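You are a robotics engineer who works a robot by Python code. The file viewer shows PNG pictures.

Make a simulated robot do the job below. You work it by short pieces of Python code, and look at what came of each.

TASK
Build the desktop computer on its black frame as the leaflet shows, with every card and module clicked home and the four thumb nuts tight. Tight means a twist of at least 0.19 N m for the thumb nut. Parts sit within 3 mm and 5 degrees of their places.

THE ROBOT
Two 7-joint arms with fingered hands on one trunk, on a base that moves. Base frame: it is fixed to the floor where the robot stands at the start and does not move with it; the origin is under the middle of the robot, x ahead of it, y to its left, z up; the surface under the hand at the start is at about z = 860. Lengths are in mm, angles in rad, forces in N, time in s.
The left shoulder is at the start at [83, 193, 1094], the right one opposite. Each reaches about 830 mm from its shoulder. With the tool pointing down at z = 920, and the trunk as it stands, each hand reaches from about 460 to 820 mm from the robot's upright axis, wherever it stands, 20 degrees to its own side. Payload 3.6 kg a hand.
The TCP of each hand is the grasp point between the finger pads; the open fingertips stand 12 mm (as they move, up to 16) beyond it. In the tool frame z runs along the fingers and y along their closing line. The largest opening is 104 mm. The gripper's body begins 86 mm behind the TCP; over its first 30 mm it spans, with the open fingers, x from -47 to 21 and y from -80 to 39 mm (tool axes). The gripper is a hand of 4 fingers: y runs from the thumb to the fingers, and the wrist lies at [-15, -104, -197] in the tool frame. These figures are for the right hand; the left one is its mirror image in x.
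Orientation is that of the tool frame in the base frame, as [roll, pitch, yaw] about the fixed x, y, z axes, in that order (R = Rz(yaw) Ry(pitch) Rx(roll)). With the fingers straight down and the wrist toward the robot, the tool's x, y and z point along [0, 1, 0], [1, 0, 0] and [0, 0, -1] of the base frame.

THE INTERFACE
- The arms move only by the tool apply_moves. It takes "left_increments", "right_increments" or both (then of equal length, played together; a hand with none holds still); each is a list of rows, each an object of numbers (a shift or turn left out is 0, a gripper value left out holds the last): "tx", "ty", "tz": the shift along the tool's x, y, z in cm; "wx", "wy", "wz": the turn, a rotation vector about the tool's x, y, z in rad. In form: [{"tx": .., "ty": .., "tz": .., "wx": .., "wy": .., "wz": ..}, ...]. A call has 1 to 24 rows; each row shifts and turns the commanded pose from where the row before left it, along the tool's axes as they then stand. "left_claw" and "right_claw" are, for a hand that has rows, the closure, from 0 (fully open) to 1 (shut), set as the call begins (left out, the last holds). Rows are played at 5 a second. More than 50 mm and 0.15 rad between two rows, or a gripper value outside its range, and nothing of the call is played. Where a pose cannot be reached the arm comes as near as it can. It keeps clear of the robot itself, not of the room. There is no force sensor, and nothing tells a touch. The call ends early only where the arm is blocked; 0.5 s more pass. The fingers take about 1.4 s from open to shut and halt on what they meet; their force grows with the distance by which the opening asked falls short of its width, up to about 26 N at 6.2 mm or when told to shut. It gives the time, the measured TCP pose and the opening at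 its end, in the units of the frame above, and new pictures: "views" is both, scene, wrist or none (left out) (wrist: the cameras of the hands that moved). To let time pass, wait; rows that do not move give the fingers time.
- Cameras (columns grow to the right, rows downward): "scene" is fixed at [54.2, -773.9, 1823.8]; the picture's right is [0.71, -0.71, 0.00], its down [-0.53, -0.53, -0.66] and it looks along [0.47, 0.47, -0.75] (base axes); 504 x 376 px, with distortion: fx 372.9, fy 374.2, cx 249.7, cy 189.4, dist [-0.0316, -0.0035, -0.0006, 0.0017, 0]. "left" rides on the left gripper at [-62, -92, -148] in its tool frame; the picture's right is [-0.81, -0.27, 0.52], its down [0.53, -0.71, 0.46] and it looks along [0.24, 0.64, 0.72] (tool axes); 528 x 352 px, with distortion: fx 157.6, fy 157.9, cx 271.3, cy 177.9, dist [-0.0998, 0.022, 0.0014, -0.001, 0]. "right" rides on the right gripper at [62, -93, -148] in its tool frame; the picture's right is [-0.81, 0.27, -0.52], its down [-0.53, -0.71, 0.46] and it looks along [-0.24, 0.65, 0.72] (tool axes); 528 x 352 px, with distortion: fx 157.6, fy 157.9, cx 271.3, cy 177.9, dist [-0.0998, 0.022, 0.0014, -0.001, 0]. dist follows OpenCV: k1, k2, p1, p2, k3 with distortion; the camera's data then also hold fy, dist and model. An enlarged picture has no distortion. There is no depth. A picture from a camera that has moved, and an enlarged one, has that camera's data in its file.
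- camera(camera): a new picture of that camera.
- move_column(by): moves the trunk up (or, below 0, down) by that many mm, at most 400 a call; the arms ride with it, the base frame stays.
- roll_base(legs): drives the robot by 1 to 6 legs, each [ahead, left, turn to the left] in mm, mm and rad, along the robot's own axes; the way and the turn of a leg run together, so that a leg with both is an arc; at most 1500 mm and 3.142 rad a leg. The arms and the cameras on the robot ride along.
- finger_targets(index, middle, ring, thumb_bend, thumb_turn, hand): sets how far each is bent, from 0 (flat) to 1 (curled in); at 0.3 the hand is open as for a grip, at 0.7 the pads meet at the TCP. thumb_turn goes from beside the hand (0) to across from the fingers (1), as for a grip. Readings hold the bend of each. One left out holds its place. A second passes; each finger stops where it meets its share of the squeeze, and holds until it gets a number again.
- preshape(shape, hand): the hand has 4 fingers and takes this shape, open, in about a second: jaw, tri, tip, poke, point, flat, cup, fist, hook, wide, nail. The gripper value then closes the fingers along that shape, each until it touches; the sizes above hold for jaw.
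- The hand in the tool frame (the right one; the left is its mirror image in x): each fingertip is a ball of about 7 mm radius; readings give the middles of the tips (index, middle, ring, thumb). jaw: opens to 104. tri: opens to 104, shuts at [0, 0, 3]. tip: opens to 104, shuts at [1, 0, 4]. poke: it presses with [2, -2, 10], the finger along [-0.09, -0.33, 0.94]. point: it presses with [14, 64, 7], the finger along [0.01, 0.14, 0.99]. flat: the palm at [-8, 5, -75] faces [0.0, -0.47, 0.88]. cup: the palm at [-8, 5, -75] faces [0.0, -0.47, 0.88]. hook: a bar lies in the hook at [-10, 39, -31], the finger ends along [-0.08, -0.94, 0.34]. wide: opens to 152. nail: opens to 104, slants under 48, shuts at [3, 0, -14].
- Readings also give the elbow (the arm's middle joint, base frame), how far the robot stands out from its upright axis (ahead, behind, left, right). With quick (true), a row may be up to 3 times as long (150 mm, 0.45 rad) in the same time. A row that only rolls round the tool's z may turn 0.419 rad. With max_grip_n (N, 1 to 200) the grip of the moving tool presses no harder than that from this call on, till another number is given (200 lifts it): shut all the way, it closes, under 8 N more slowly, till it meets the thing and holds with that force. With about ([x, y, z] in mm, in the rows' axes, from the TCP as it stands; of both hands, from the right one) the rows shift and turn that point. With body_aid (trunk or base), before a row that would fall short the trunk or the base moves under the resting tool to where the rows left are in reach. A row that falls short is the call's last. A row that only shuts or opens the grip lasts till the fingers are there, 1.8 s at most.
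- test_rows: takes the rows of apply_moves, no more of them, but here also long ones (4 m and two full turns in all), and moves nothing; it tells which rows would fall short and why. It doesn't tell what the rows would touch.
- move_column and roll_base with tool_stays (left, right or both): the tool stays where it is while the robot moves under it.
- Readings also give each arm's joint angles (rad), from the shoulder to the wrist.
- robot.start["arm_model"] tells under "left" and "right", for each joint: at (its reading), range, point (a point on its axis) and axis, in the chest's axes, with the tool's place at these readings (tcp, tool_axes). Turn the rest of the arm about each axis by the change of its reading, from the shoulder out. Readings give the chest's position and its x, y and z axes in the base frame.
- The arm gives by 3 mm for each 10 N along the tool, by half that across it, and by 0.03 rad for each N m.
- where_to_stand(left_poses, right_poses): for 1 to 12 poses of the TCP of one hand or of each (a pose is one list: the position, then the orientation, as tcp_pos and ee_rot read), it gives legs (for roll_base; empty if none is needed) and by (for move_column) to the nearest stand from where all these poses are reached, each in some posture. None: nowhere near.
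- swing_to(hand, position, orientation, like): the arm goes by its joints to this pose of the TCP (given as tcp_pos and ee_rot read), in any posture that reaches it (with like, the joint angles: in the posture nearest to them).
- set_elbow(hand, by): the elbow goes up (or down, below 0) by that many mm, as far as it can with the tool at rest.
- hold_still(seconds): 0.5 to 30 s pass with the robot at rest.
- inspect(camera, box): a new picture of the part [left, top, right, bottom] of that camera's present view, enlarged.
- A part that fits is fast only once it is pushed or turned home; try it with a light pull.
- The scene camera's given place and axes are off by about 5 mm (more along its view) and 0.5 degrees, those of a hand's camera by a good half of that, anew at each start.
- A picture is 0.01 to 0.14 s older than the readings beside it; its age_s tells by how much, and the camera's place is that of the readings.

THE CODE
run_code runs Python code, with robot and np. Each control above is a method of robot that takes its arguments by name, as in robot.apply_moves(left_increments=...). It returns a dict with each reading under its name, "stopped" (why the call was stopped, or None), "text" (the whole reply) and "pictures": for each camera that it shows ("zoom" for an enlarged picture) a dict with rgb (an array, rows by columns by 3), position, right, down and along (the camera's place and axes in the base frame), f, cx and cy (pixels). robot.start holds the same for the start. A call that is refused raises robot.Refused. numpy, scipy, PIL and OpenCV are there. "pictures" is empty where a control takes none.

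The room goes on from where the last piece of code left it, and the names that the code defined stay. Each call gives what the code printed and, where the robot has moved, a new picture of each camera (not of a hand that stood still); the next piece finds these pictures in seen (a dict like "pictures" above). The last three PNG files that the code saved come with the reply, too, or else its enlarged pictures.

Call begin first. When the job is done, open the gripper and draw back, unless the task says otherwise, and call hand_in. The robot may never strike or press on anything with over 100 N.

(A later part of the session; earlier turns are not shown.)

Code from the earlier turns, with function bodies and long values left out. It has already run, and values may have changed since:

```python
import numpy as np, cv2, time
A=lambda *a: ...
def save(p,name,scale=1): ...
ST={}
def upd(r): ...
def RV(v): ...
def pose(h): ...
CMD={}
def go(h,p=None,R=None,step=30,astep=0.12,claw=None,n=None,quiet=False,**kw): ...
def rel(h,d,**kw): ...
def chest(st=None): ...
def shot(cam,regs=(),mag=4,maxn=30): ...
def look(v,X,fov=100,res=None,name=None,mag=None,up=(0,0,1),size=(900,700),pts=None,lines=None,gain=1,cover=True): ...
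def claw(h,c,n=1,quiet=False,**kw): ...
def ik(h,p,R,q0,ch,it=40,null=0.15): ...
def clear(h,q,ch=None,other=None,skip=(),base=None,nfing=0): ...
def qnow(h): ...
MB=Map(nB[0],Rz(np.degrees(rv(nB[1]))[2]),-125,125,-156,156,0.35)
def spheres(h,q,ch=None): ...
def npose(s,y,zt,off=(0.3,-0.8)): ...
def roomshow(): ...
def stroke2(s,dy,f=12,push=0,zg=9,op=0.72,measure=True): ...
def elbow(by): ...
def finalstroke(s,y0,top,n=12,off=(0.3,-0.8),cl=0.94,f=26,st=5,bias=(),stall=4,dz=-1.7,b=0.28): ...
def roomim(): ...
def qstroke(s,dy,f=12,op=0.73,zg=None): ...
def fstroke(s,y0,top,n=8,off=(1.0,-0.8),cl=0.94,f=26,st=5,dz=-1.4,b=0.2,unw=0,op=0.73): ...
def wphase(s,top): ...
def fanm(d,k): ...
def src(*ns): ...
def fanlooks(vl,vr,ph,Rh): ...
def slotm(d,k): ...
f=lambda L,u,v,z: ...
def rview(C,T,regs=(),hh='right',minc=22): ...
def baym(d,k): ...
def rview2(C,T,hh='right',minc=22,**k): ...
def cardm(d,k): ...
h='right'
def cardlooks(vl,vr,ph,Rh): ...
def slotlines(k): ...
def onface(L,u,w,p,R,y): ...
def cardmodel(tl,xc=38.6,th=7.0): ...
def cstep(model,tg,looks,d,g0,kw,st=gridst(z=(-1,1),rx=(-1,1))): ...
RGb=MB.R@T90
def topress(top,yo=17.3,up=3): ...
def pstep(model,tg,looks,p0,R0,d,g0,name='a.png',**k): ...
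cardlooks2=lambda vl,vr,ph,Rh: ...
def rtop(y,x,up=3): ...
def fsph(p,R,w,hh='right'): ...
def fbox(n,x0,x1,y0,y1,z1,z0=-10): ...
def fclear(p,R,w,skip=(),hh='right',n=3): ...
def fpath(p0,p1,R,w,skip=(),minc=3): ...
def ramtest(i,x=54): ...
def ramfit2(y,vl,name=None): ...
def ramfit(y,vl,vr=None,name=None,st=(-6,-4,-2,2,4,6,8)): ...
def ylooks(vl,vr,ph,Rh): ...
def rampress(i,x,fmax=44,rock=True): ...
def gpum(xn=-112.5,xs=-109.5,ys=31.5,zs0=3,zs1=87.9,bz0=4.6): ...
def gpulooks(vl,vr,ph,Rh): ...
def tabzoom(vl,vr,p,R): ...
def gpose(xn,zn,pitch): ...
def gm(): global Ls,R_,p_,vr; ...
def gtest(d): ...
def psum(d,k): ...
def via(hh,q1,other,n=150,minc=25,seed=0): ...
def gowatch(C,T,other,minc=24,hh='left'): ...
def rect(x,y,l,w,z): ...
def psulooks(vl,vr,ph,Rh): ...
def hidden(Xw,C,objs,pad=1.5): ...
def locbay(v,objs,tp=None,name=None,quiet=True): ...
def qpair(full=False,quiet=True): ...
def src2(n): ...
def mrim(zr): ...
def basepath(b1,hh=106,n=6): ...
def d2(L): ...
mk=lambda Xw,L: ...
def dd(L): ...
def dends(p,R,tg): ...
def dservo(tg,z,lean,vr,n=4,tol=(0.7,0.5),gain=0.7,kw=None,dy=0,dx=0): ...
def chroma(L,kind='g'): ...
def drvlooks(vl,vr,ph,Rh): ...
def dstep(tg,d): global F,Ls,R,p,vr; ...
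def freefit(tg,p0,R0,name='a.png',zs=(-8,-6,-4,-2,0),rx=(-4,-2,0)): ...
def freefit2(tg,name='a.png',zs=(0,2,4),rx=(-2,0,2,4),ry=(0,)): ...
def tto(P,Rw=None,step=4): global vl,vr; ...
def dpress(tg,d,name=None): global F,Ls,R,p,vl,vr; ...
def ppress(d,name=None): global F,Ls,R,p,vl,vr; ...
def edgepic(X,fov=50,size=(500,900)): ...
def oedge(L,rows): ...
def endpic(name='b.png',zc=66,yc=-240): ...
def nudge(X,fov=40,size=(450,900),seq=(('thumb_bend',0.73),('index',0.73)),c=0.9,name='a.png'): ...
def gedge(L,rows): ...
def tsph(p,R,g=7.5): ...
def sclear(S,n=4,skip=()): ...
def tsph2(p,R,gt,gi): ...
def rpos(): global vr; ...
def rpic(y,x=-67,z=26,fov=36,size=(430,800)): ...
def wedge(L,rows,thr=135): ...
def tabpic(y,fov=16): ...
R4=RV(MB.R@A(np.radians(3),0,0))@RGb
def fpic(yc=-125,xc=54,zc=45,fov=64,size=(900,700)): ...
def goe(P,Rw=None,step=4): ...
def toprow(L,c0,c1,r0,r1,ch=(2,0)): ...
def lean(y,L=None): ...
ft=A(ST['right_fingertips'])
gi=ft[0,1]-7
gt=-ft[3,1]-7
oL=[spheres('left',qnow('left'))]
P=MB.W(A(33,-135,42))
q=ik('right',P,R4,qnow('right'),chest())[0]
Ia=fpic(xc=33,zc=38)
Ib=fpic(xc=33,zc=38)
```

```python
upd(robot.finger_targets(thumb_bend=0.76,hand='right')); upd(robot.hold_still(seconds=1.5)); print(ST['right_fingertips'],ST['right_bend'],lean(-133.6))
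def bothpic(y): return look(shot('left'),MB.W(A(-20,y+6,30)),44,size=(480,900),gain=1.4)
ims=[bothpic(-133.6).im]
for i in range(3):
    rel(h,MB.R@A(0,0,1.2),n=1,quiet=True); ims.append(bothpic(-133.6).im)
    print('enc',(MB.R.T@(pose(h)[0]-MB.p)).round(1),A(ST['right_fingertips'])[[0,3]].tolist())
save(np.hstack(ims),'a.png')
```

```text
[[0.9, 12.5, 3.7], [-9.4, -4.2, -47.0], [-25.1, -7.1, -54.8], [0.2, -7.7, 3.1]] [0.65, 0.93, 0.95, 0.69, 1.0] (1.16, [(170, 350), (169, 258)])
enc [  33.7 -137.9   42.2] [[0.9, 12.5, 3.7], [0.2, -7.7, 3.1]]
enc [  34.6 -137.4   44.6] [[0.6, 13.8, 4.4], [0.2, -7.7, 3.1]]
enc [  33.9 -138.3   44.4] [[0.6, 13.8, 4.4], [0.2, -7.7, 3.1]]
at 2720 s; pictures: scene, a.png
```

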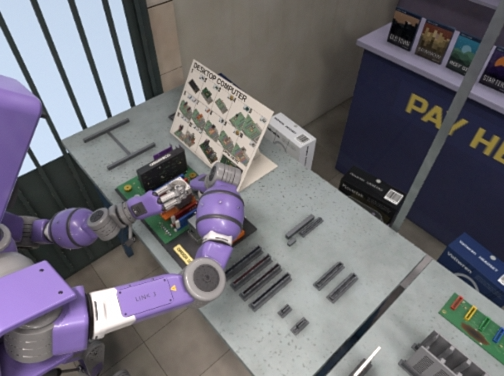

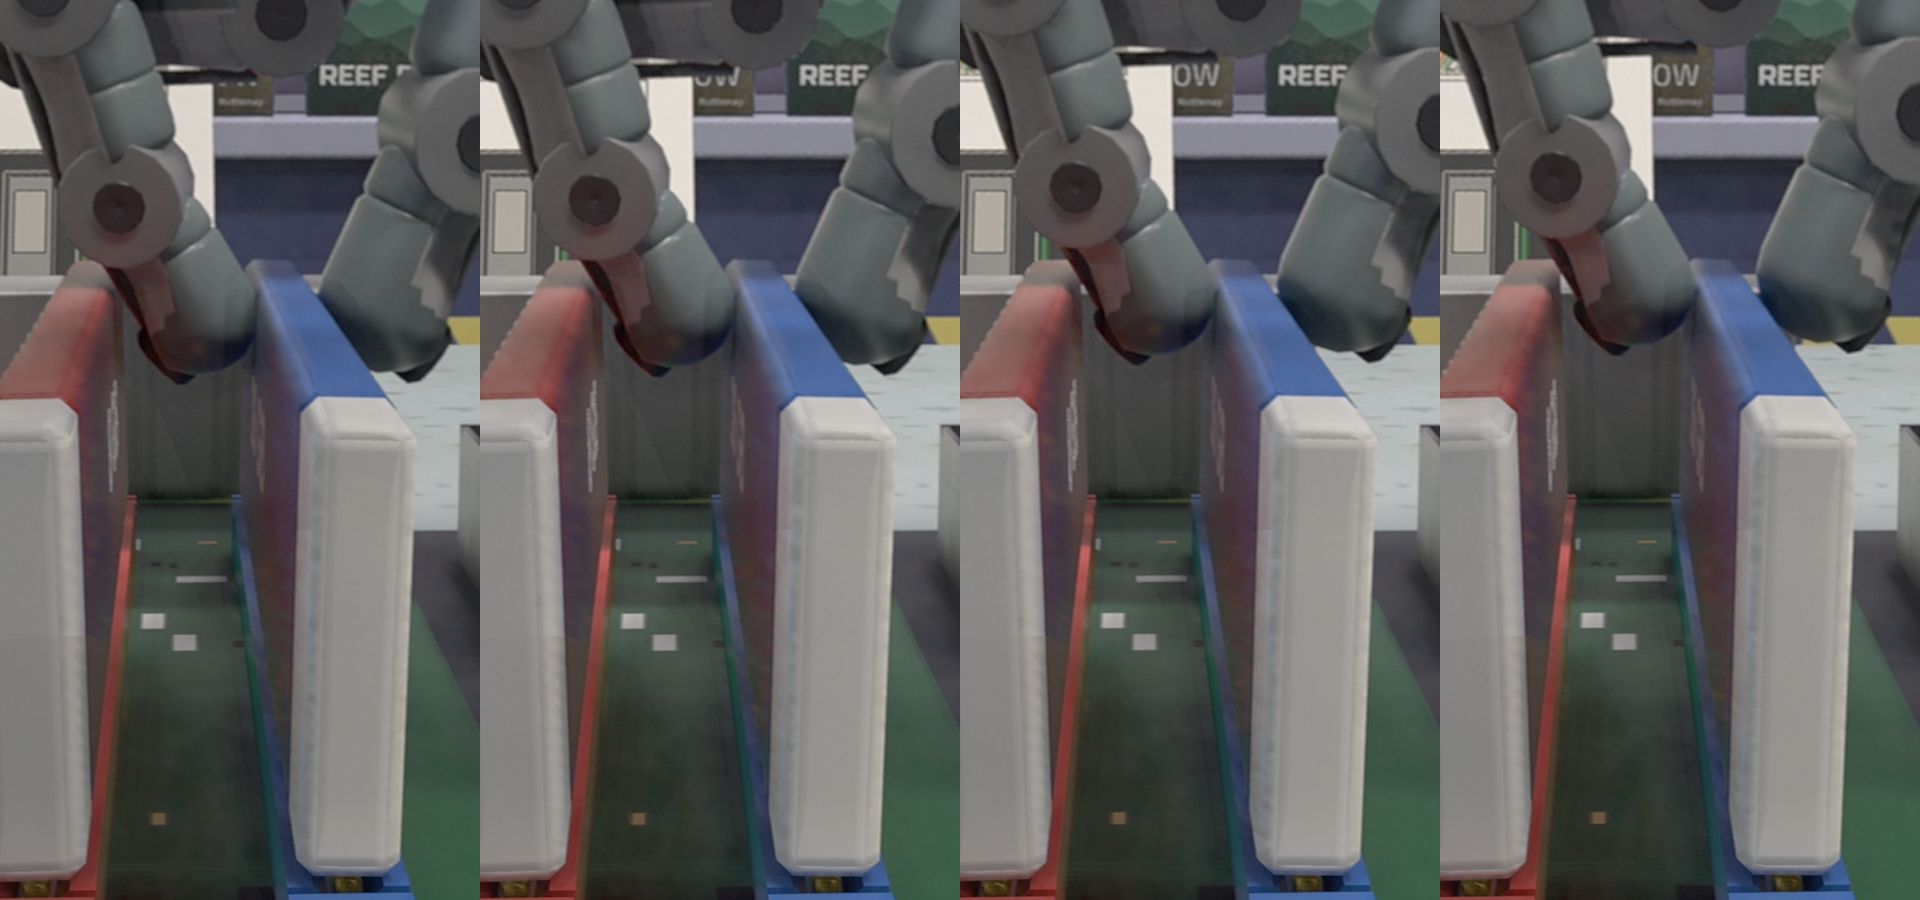

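```python
upd(robot.finger_targets(thumb_bend=0.665,hand='right'))
upd(robot.apply_moves(right_increments=[{}],max_grip_n=4)); print(ST['right_fingertips'])
rel(h,MB.R@A(0,0,-4.0),n=2,quiet=True); print('enc',(MB.R.T@(pose(h)[0]-MB.p)).round(1))
upd(robot.finger_targets(thumb_bend=0.76,index=0.76,hand='right')); upd(robot.hold_still(seconds=1.5)); print(ST['right_fingertips'],ST['right_bend'],lean(-133.6),lean(-111.6))
ims=[bothpic(-133.6).im]
for i in range(3):
    rel(h,MB.R@A(0,0,1.1),n=1,quiet=True); ims.append(bothpic(-133.6).im)
    print('enc',(MB.R.T@(pose(h)[0]-MB.p)).round(1),A(ST['right_fingertips'])[[0,3]].tolist())
save(np.hstack(ims),'a.png')
```

```text
[[0.6, 13.0, 4.8], [-9.4, -4.2, -47.0], [-25.1, -7.1, -54.8], [0.6, -13.5, 2.8]]
enc [  33.  -137.4   42.7]
[[2.1, 11.3, 4.5], [-9.4, -4.2, -47.0], [-25.1, -7.1, -54.8], [1.6, -7.9, 0.8]] [0.66, 0.93, 0.95, 0.67, 1.0] (2.51, [(178, 350), (170, 260)]) (-0.77, [(166, 262), (175, 263)])
enc [  33.4 -137.5   40.3] [[2.1, 11.3, 4.5], [0.9, -7.3, 2.5]]
enc [  32.8 -138.4   43.6] [[1.8, 12.9, 3.9], [0.6, -7.3, 0.3]]
enc [  32.9 -137.    43.6] [[1.8, 12.9, 3.9], [0.6, -7.3, 0.3]]
at 2727 s; pictures: scene, a.png
```

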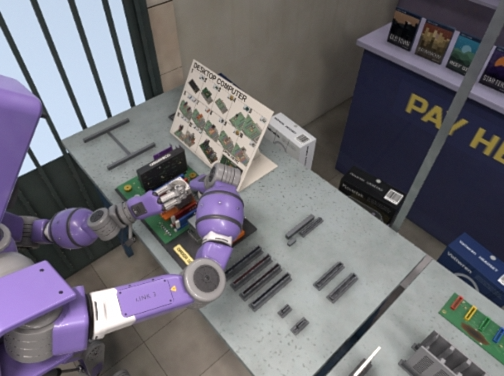

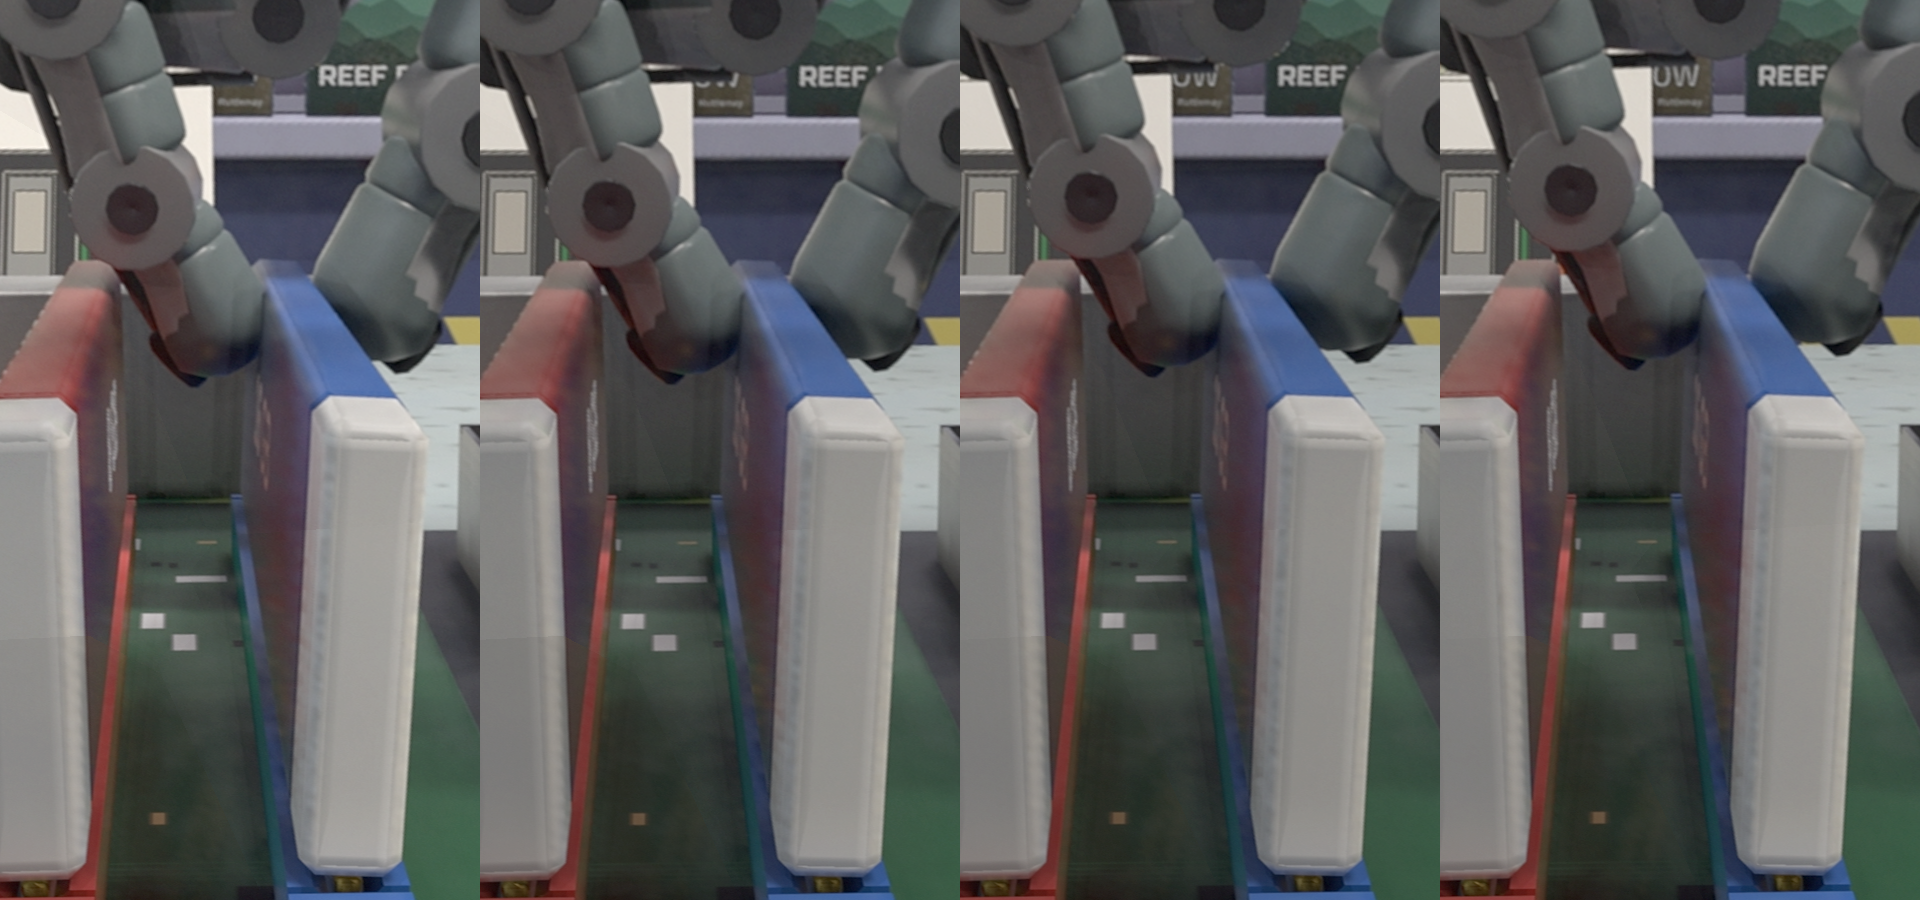

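```python
print(lean(-133.6),lean(-111.6))
rel(h,MB.R@A(0,0.9,1.0),n=1,quiet=True); print(lean(-133.6),lean(-111.6))
rel(h,MB.R@A(0,0.2,3),n=1,quiet=True); print(lean(-133.6),lean(-111.6))
rel(h,MB.R@A(0,0,12),n=2,quiet=True); print(lean(-133.6),lean(-111.6),(MB.R.T@(pose(h)[0]-MB.p)).round(1))
save(look(shot('left'),MB.W(A(-67,-122.6,30)),70,size=(900,900),gain=1.3).im,'a.png')
```

```text
(1.93, [(175, 350), (170, 259)]) (-0.77, [(166, 262), (175, 263)])
(0.97, [(168, 350), (168, 257)]) (-0.58, [(166, 262), (174, 263)])
(0.97, [(168, 349), (168, 257)]) (-0.58, [(167, 262), (175, 263)])
(1.55, [(172, 350), (169, 258)]) (-0.58, [(166, 262), (174, 263)]) [  34.2 -138.4   60.4]
at 2729 s; pictures: scene, right, a.png
```

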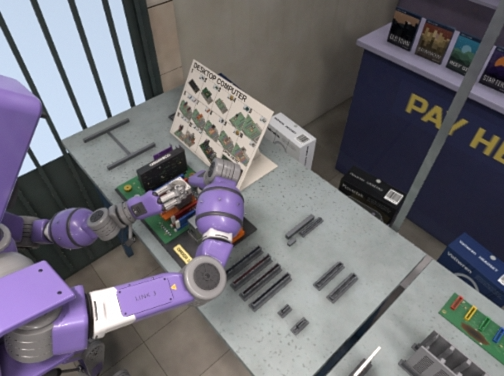

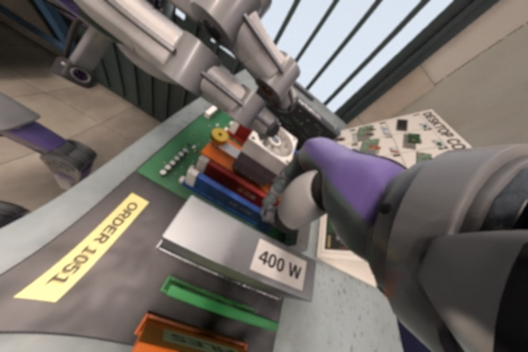

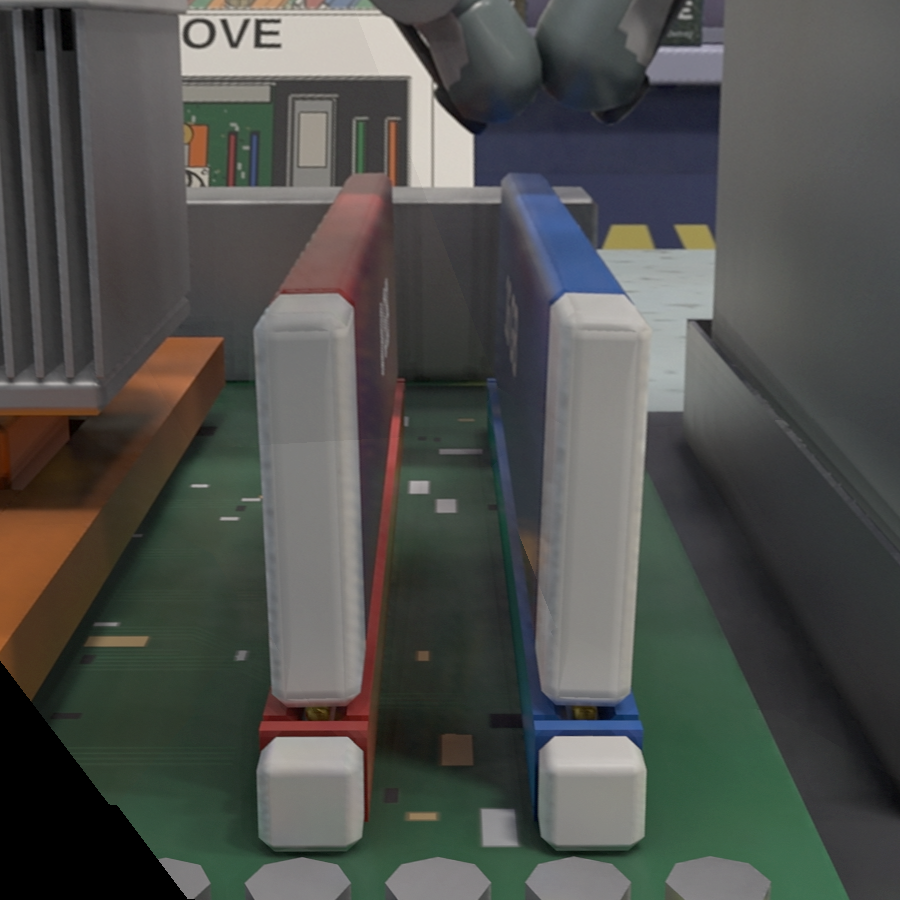

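```python
claw(h,0.895,n=4,max_grip_n=4); upd(robot.hold_still(seconds=1.0)); print(ST['right_fingertips'])
ft=A(ST['right_fingertips']); gi=ft[0,1]-7; gt=-ft[3,1]-7
Rm5=RV(MB.R@A(np.radians(-4),0,0))@RGb
yT=-122.9+gt+7
oL=[spheres('left',qnow('left'))]
for z in (60,42):
    P=MB.W(A(47,yT,z)); q=ik('right',P,Rm5,qnow('right'),chest())[0]; print(clear('right',q,chest(),oL,skip=('low','psuin','ramR','cool2')),sclear(tsph2(P,Rm5,gt,gi),5))
b=MB.R.T@(pose(h)[0]-MB.p)
go(h,CMD[h][0]+MB.R@(A(48,b[1],62)-b),None,step=6,quiet=True)
goe((48,yT-1.0,60),Rm5,step=8); rel(h,MB.R@A(0,0,-6),step=3,quiet=True); print('enc',(MB.R.T@(pose(h)[0]-MB.p)).round(1))
save(fpic(yc=-115,xc=47,zc=42).im,'a.png')
```

```text
right claw 0.895 w 9.8 [[1.1, 12.0, 5.0], [-9.4, -4.2, -47.0], [-25.1, -7.1, -54.8], [0.7, -14.0, 2.7]] [0.65, 0.93, 0.95, 0.66, 1.0] 
[[1.1, 12.0, 5.0], [-9.4, -4.2, -47.0], [-25.1, -7.1, -54.8], [0.7, -14.0, 2.7]]
(np.float64(17.332999773531455), 'other') [(5.1, 'fan'), (10.5, 'ram2'), (10.5, 'ram3'), (25.2, 'n1'), (32.0, 'psu')]
(np.float64(9.803531779640181), 'other') [(-0.5, 'ram3'), (0.5, 'ram2'), (5.0, 'fan'), (15.4, 'n1'), (24.8, 'psu')]
enc [  48.5 -111.    59.1]
enc [  48.  -108.    52.9]
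at 2734 s; pictures: scene, right, a.png
```

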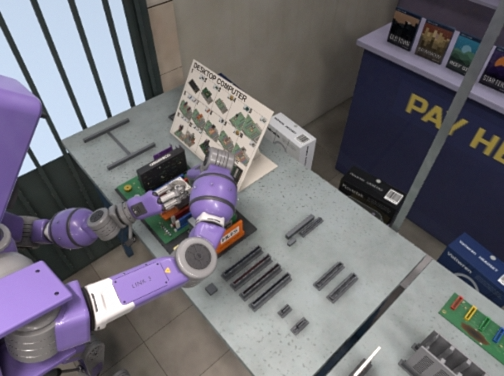

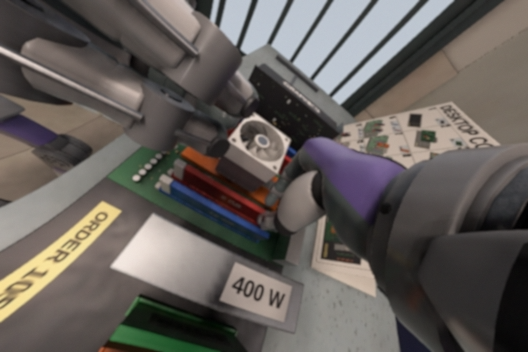

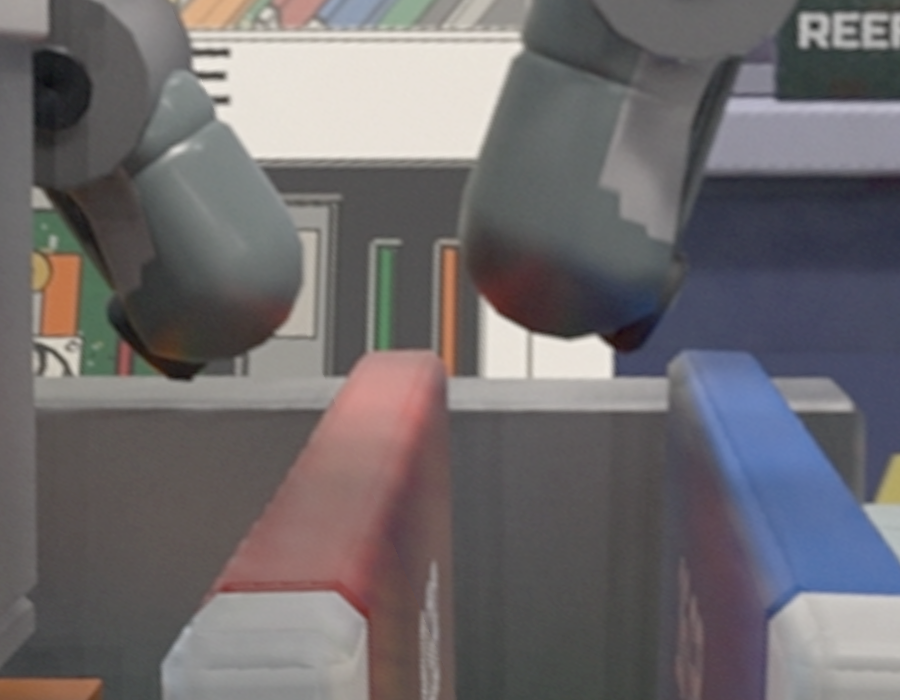

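```python
rel(h,MB.R@A(0,1.1,-5),n=2,quiet=True); print('enc',(MB.R.T@(pose(h)[0]-MB.p)).round(1)); Ia=fpic(yc=-115,xc=47,zc=40)
rel(h,MB.R@A(0,0.2,-6.5),n=2,quiet=True); print('enc',(MB.R.T@(pose(h)[0]-MB.p)).round(1)); Ib=fpic(yc=-115,xc=47,zc=40)
print(lean(-133.6),lean(-111.6))
save(np.hstack([Ia.im,Ib.im]),'a.png')
```

```text
enc [  50.3 -108.7   47.9]
enc [  47.8 -108.8   41.4]
(1.55, [(172, 352), (169, 258)]) (-0.58, [(167, 262), (175, 263)])
at 2736 s; pictures: scene, right, a.png
```

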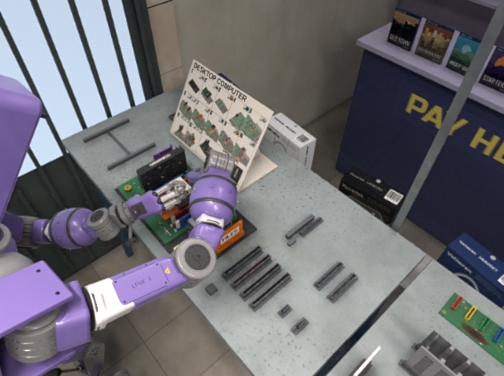

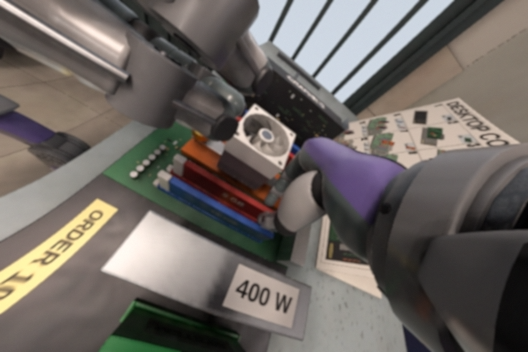

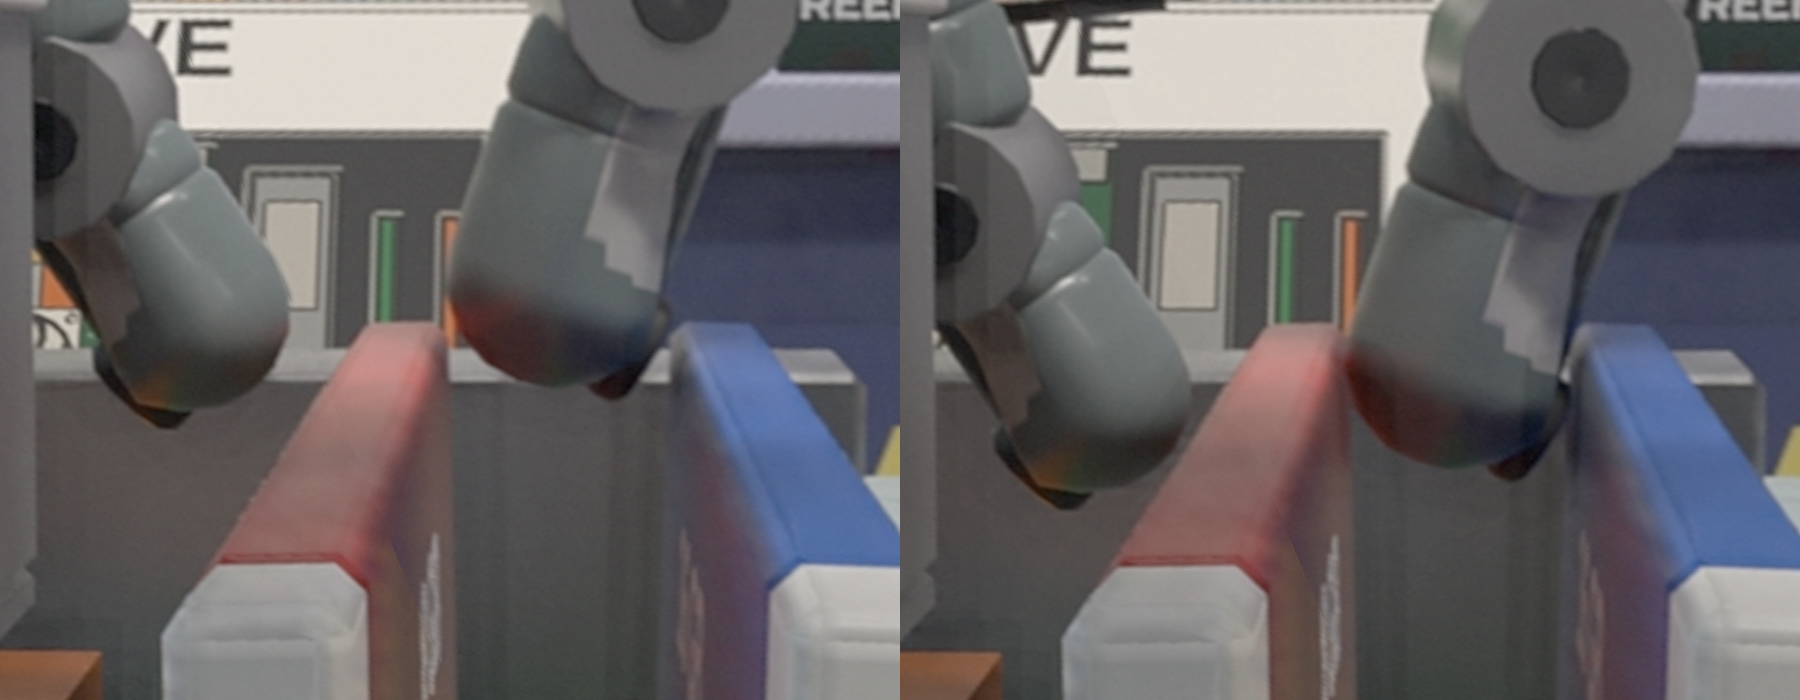

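```python
rel(h,MB.R@A(0,0.2,-2.2),n=1,quiet=True); print('enc',(MB.R.T@(pose(h)[0]-MB.p)).round(1))
upd(robot.finger_targets(thumb_bend=0.76,index=0.76,hand='right')); upd(robot.hold_still(seconds=1.5)); print(ST['right_fingertips'],ST['right_bend'],lean(-133.6),lean(-111.6))
def bothpic(y,dy=0): return look(shot('left'),MB.W(A(-20,y+dy,30)),44,size=(480,900),gain=1.4)
ims=[bothpic(-113).im]
for i in range(3):
    rel(h,MB.R@A(0,0,1.1),n=1,quiet=True); ims.append(bothpic(-113).im)
    print('enc',(MB.R.T@(pose(h)[0]-MB.p)).round(1),A(ST['right_fingertips'])[[0,3]].tolist())
save(np.hstack(ims),'a.png'); print(lean(-133.6),lean(-111.6))
```

```text
enc [  49.8 -107.2   40.5]
[[3.2, 9.7, 3.0], [-9.4, -4.2, -47.0], [-25.1, -7.1, -54.8], [-0.4, -11.1, 1.9]] [0.7, 0.93, 0.95, 0.67, 1.0] (1.55, [(172, 355), (169, 258)]) (-3.09, [(149, 246), (170, 260)])
enc [  48.8 -108.8   42. ] [[3.2, 9.7, 3.0], [-0.4, -11.1, 1.9]]
enc [  49.8 -108.6   41.7] [[3.2, 9.7, 3.0], [-0.4, -11.1, 1.9]]
enc [  49.9 -108.7   42.1] [[3.2, 9.7, 3.0], [-0.4, -11.1, 1.9]]
(1.55, [(172, 353), (169, 258)]) (-3.48, [(147, 244), (170, 260)])
at 2740 s; pictures: scene, right, a.png
```

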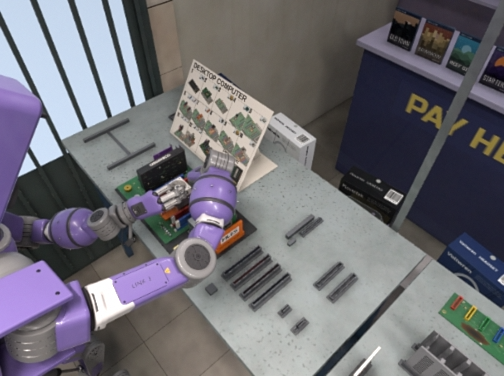

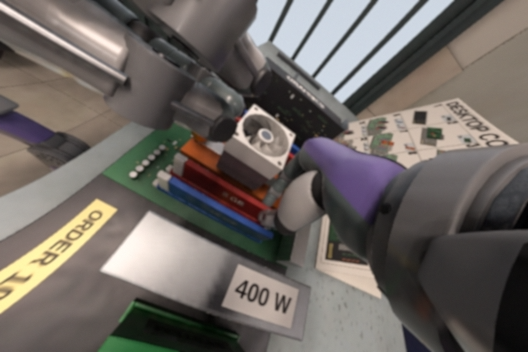

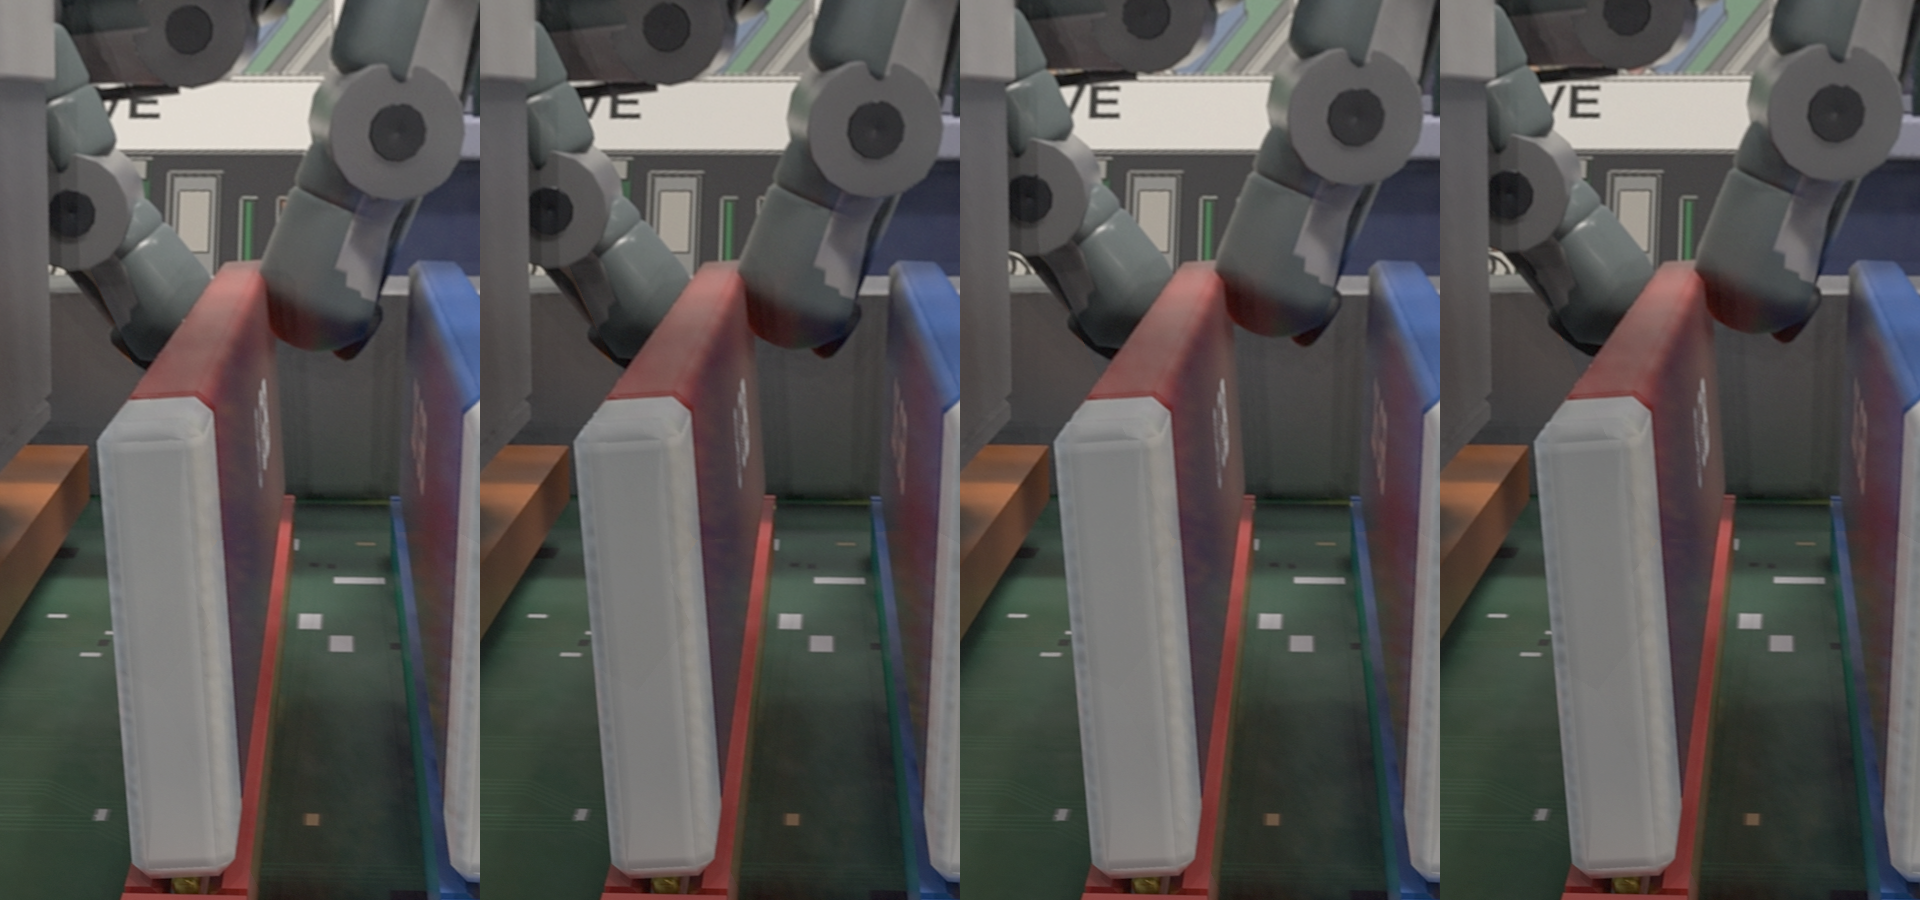

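```python
for i in range(4):
    r=lean(-111.6)[0]; print(r)
    if abs(r)<0.5: break
    rel(h,MB.R@A(0,np.clip(r*0.5,-1.2,1.2),0),n=1,quiet=True)
rel(h,MB.R@A(0,0,2.5),n=1,quiet=True); print(lean(-133.6),lean(-111.6))
rel(h,MB.R@A(0,0,3),n=1,quiet=True); print(lean(-133.6),lean(-111.6))
rel(h,MB.R@A(0,-1,10),n=2,quiet=True); print(lean(-133.6),lean(-111.6),(MB.R.T@(pose(h)[0]-MB.p)).round(1))
save(look(shot('left'),MB.W(A(-67,-122.6,30)),70,size=(900,900),gain=1.3).im,'a.png')
```

```text
-3.48
-3.29
-2.13
-1.16
(1.55, [(172, 352), (169, 258)]) (0.77, [(176, 270), (177, 265)])
(1.55, [(172, 355), (169, 258)]) (1.74, [(182, 276), (178, 266)])
(1.35, [(172, 356), (170, 259)]) (2.13, [(185, 278), (179, 267)]) [  48.  -113.3   59.4]
at 2744 s; pictures: scene, right, a.png
```

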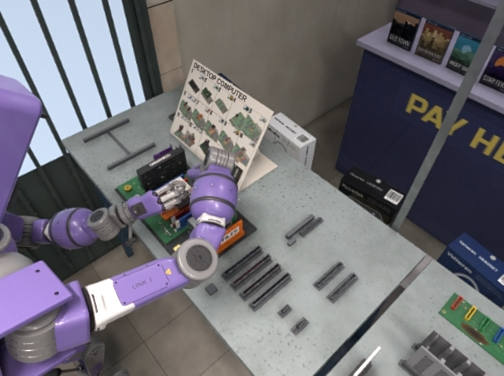

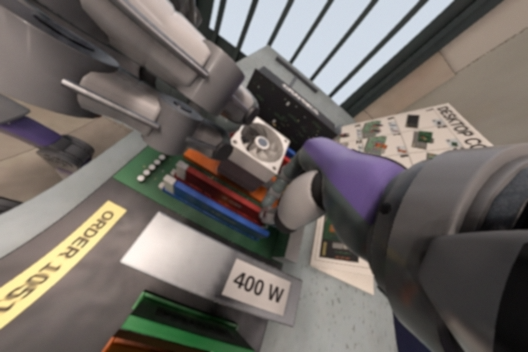

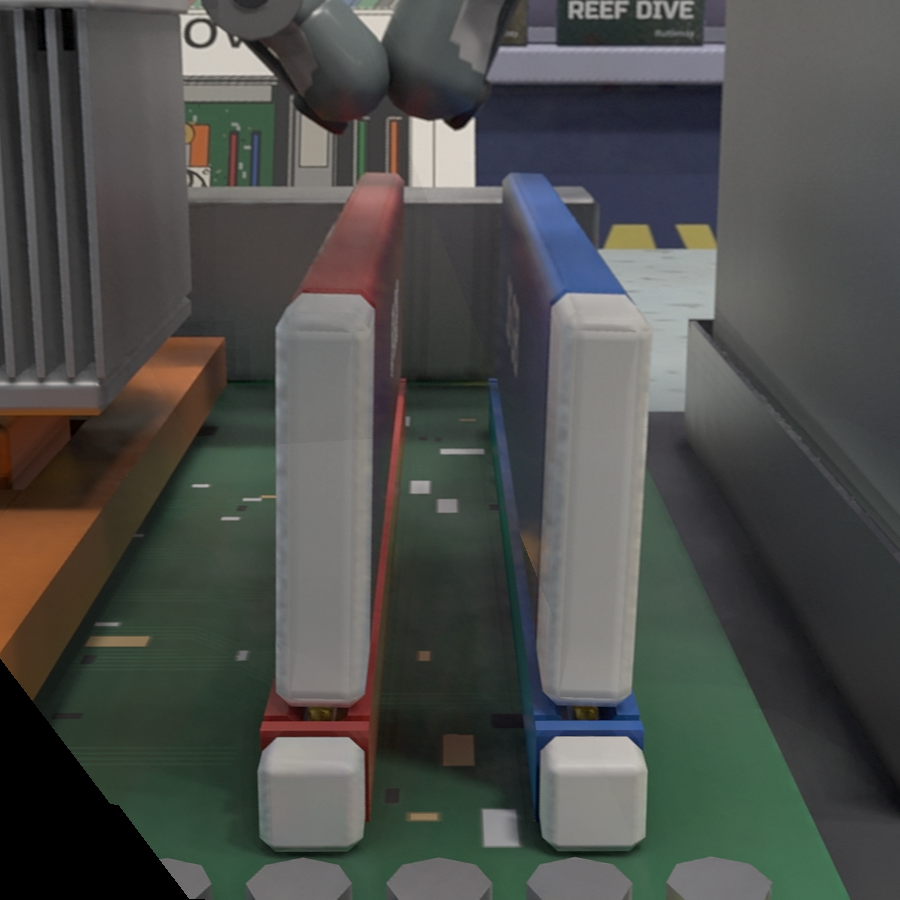

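```python
claw(h,0.895,n=4,max_grip_n=4,quiet=True); upd(robot.finger_targets(index=0.6,hand='right')); upd(robot.hold_still(seconds=1.0)); print(ST['right_fingertips'])
rel(h,MB.R@A(0,2.8,-7),step=4,quiet=True); print('enc',(MB.R.T@(pose(h)[0]-MB.p)).round(1))
save(fpic(yc=-115,xc=47,zc=42).im,'a.png')
```

```text
[[5.9, 19.0, 3.4], [-9.4, -4.2, -47.0], [-25.1, -7.1, -54.8], [-0.3, -13.2, 2.2]]
enc [  47.2 -109.8   53. ]
at 2748 s; pictures: scene, right, a.png
```

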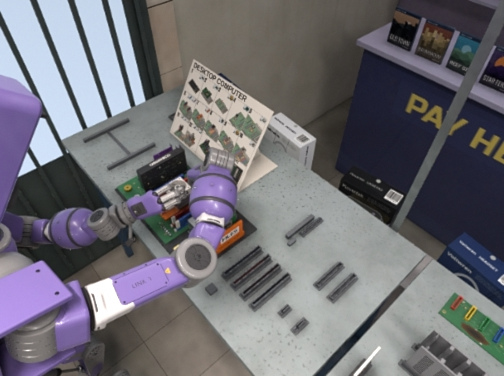

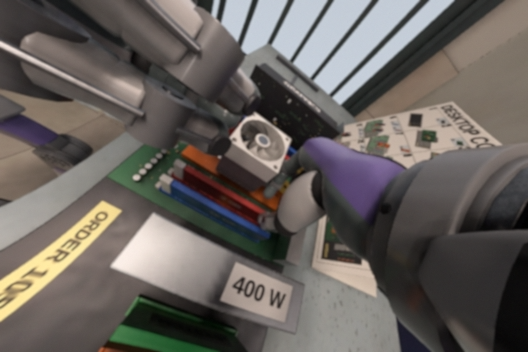

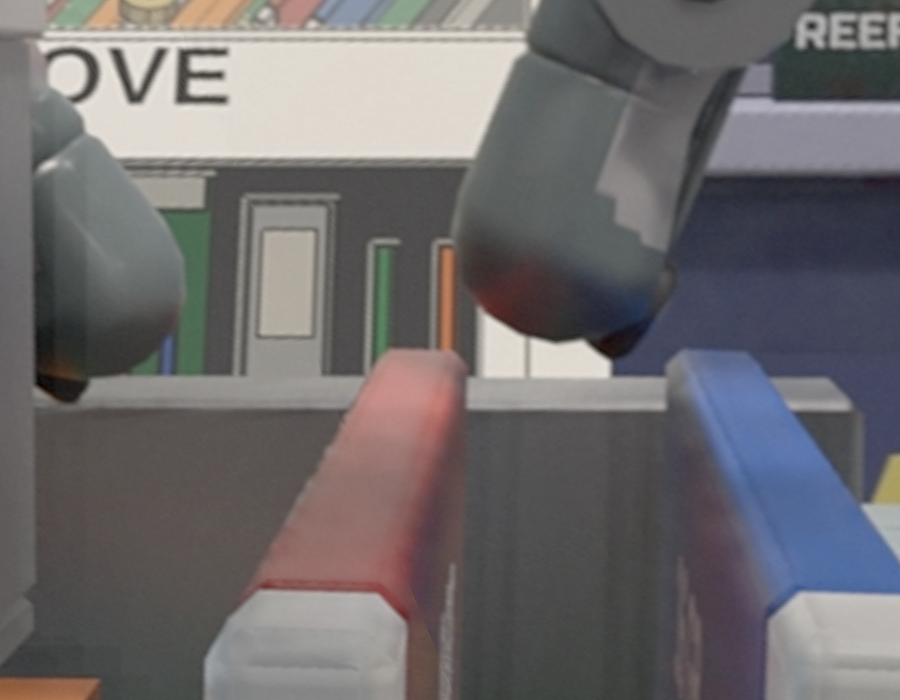

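```python
def ease(y,sgn=1,n=7):
    for i in range(n):
        r=lean(y)[0]; z=(MB.R.T@(pose(h)[0]-MB.p)); print(r,z.round(1))
        if r*sgn<0.45: break
        rel(h,MB.R@(A(0,0,-1.3) if z[2]>44.3 else A(0,0.45*sgn,0)),n=1,quiet=True)
rel(h,MB.R@A(0,1.0,-5),step=3,quiet=True); ease(-111.6)
rel(h,MB.R@A(0,-0.5,4),n=1,quiet=True); rel(h,MB.R@A(0,-0.5,12),n=2,quiet=True); print(lean(-111.6),lean(-133.6))
upd(robot.finger_targets(index=0.46,hand='right')); upd(robot.hold_still(seconds=0.5)); print(ST['right_fingertips'])
rel(h,MB.R@A(6,-22,0),step=8,quiet=True); rel(h,MB.R@A(0,0,-6),step=3,quiet=True); print('enc',(MB.R.T@(pose(h)[0]-MB.p)).round(1))
save(fpic(yc=-125,xc=54,zc=42).im,'a.png')
```

```text
2.13 [  48.3 -108.4   46.6]
2.13 [  48.6 -108.9   46.4]
1.93 [  47.2 -109.3   45.5]
1.55 [  47.4 -109.1   44.2]
1.74 [  47.4 -109.1   44.1]
0.0 [  47.2 -107.5   42.4]
(0.0, [(169, 264), (174, 262)]) (1.55, [(171, 349), (168, 257)])
[[6.0, 34.6, 4.1], [-9.4, -4.2, -47.0], [-25.1, -7.1, -54.8], [0.6, -13.3, 3.3]]
enc [  53.5 -132.2   53.4]
at 2756 s; pictures: scene, right, a.png
```

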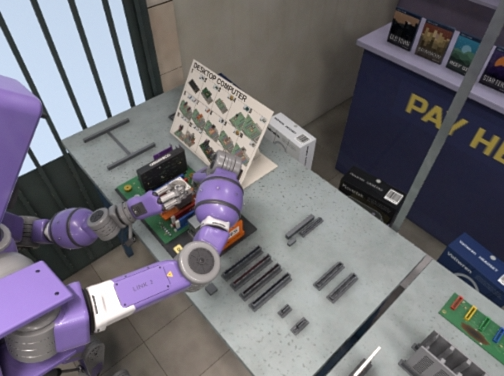

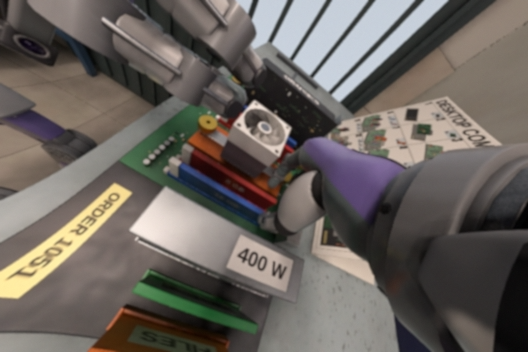

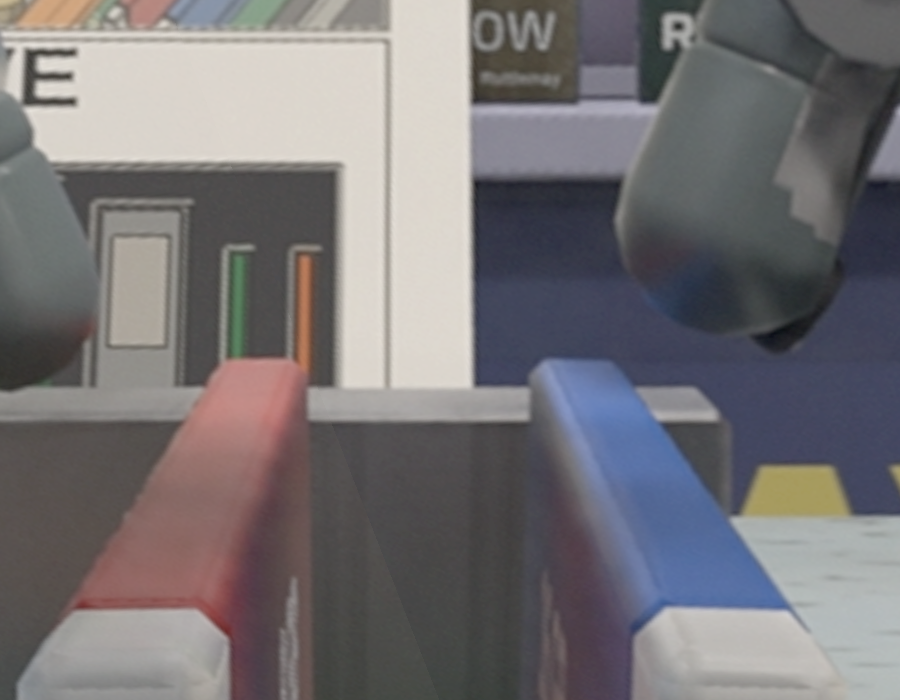

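```python
rel(h,MB.R@A(0,0,-6),step=3,quiet=True); ease(-133.6)
rel(h,MB.R@A(0,-0.6,4),n=1,quiet=True); rel(h,MB.R@A(0,-0.6,14),n=2,quiet=True); print(lean(-111.6),lean(-133.6))
rel(h,MB.R@A(4,-2,25),step=8,quiet=True); rel(h,MB.R@A(0,0,25),step=10,quiet=True)
upd(robot.hold_still(seconds=20)); print(lean(-111.6),lean(-133.6))
save(look(shot('left'),MB.W(A(-67,-122.6,30)),70,size=(900,900),gain=1.3).im,'a.png')
```

```text
1.55 [  53.6 -131.6   48.5]
1.55 [  53.5 -131.8   46.5]
1.55 [  55.1 -132.3   45. ]
1.16 [  53.9 -132.    44.1]
1.16 [  53.8 -131.9   44.1]
0.58 [  54.1 -130.5   44.6]
-0.19 [  54.4 -130.7   41.8]
(0.19, [(169, 264), (173, 262)]) (-0.19, [(158, 349), (164, 253)])
(-0.97, [(164, 264), (174, 262)]) (-0.39, [(158, 350), (165, 254)])
at 2783 s; pictures: scene, right, a.png
```

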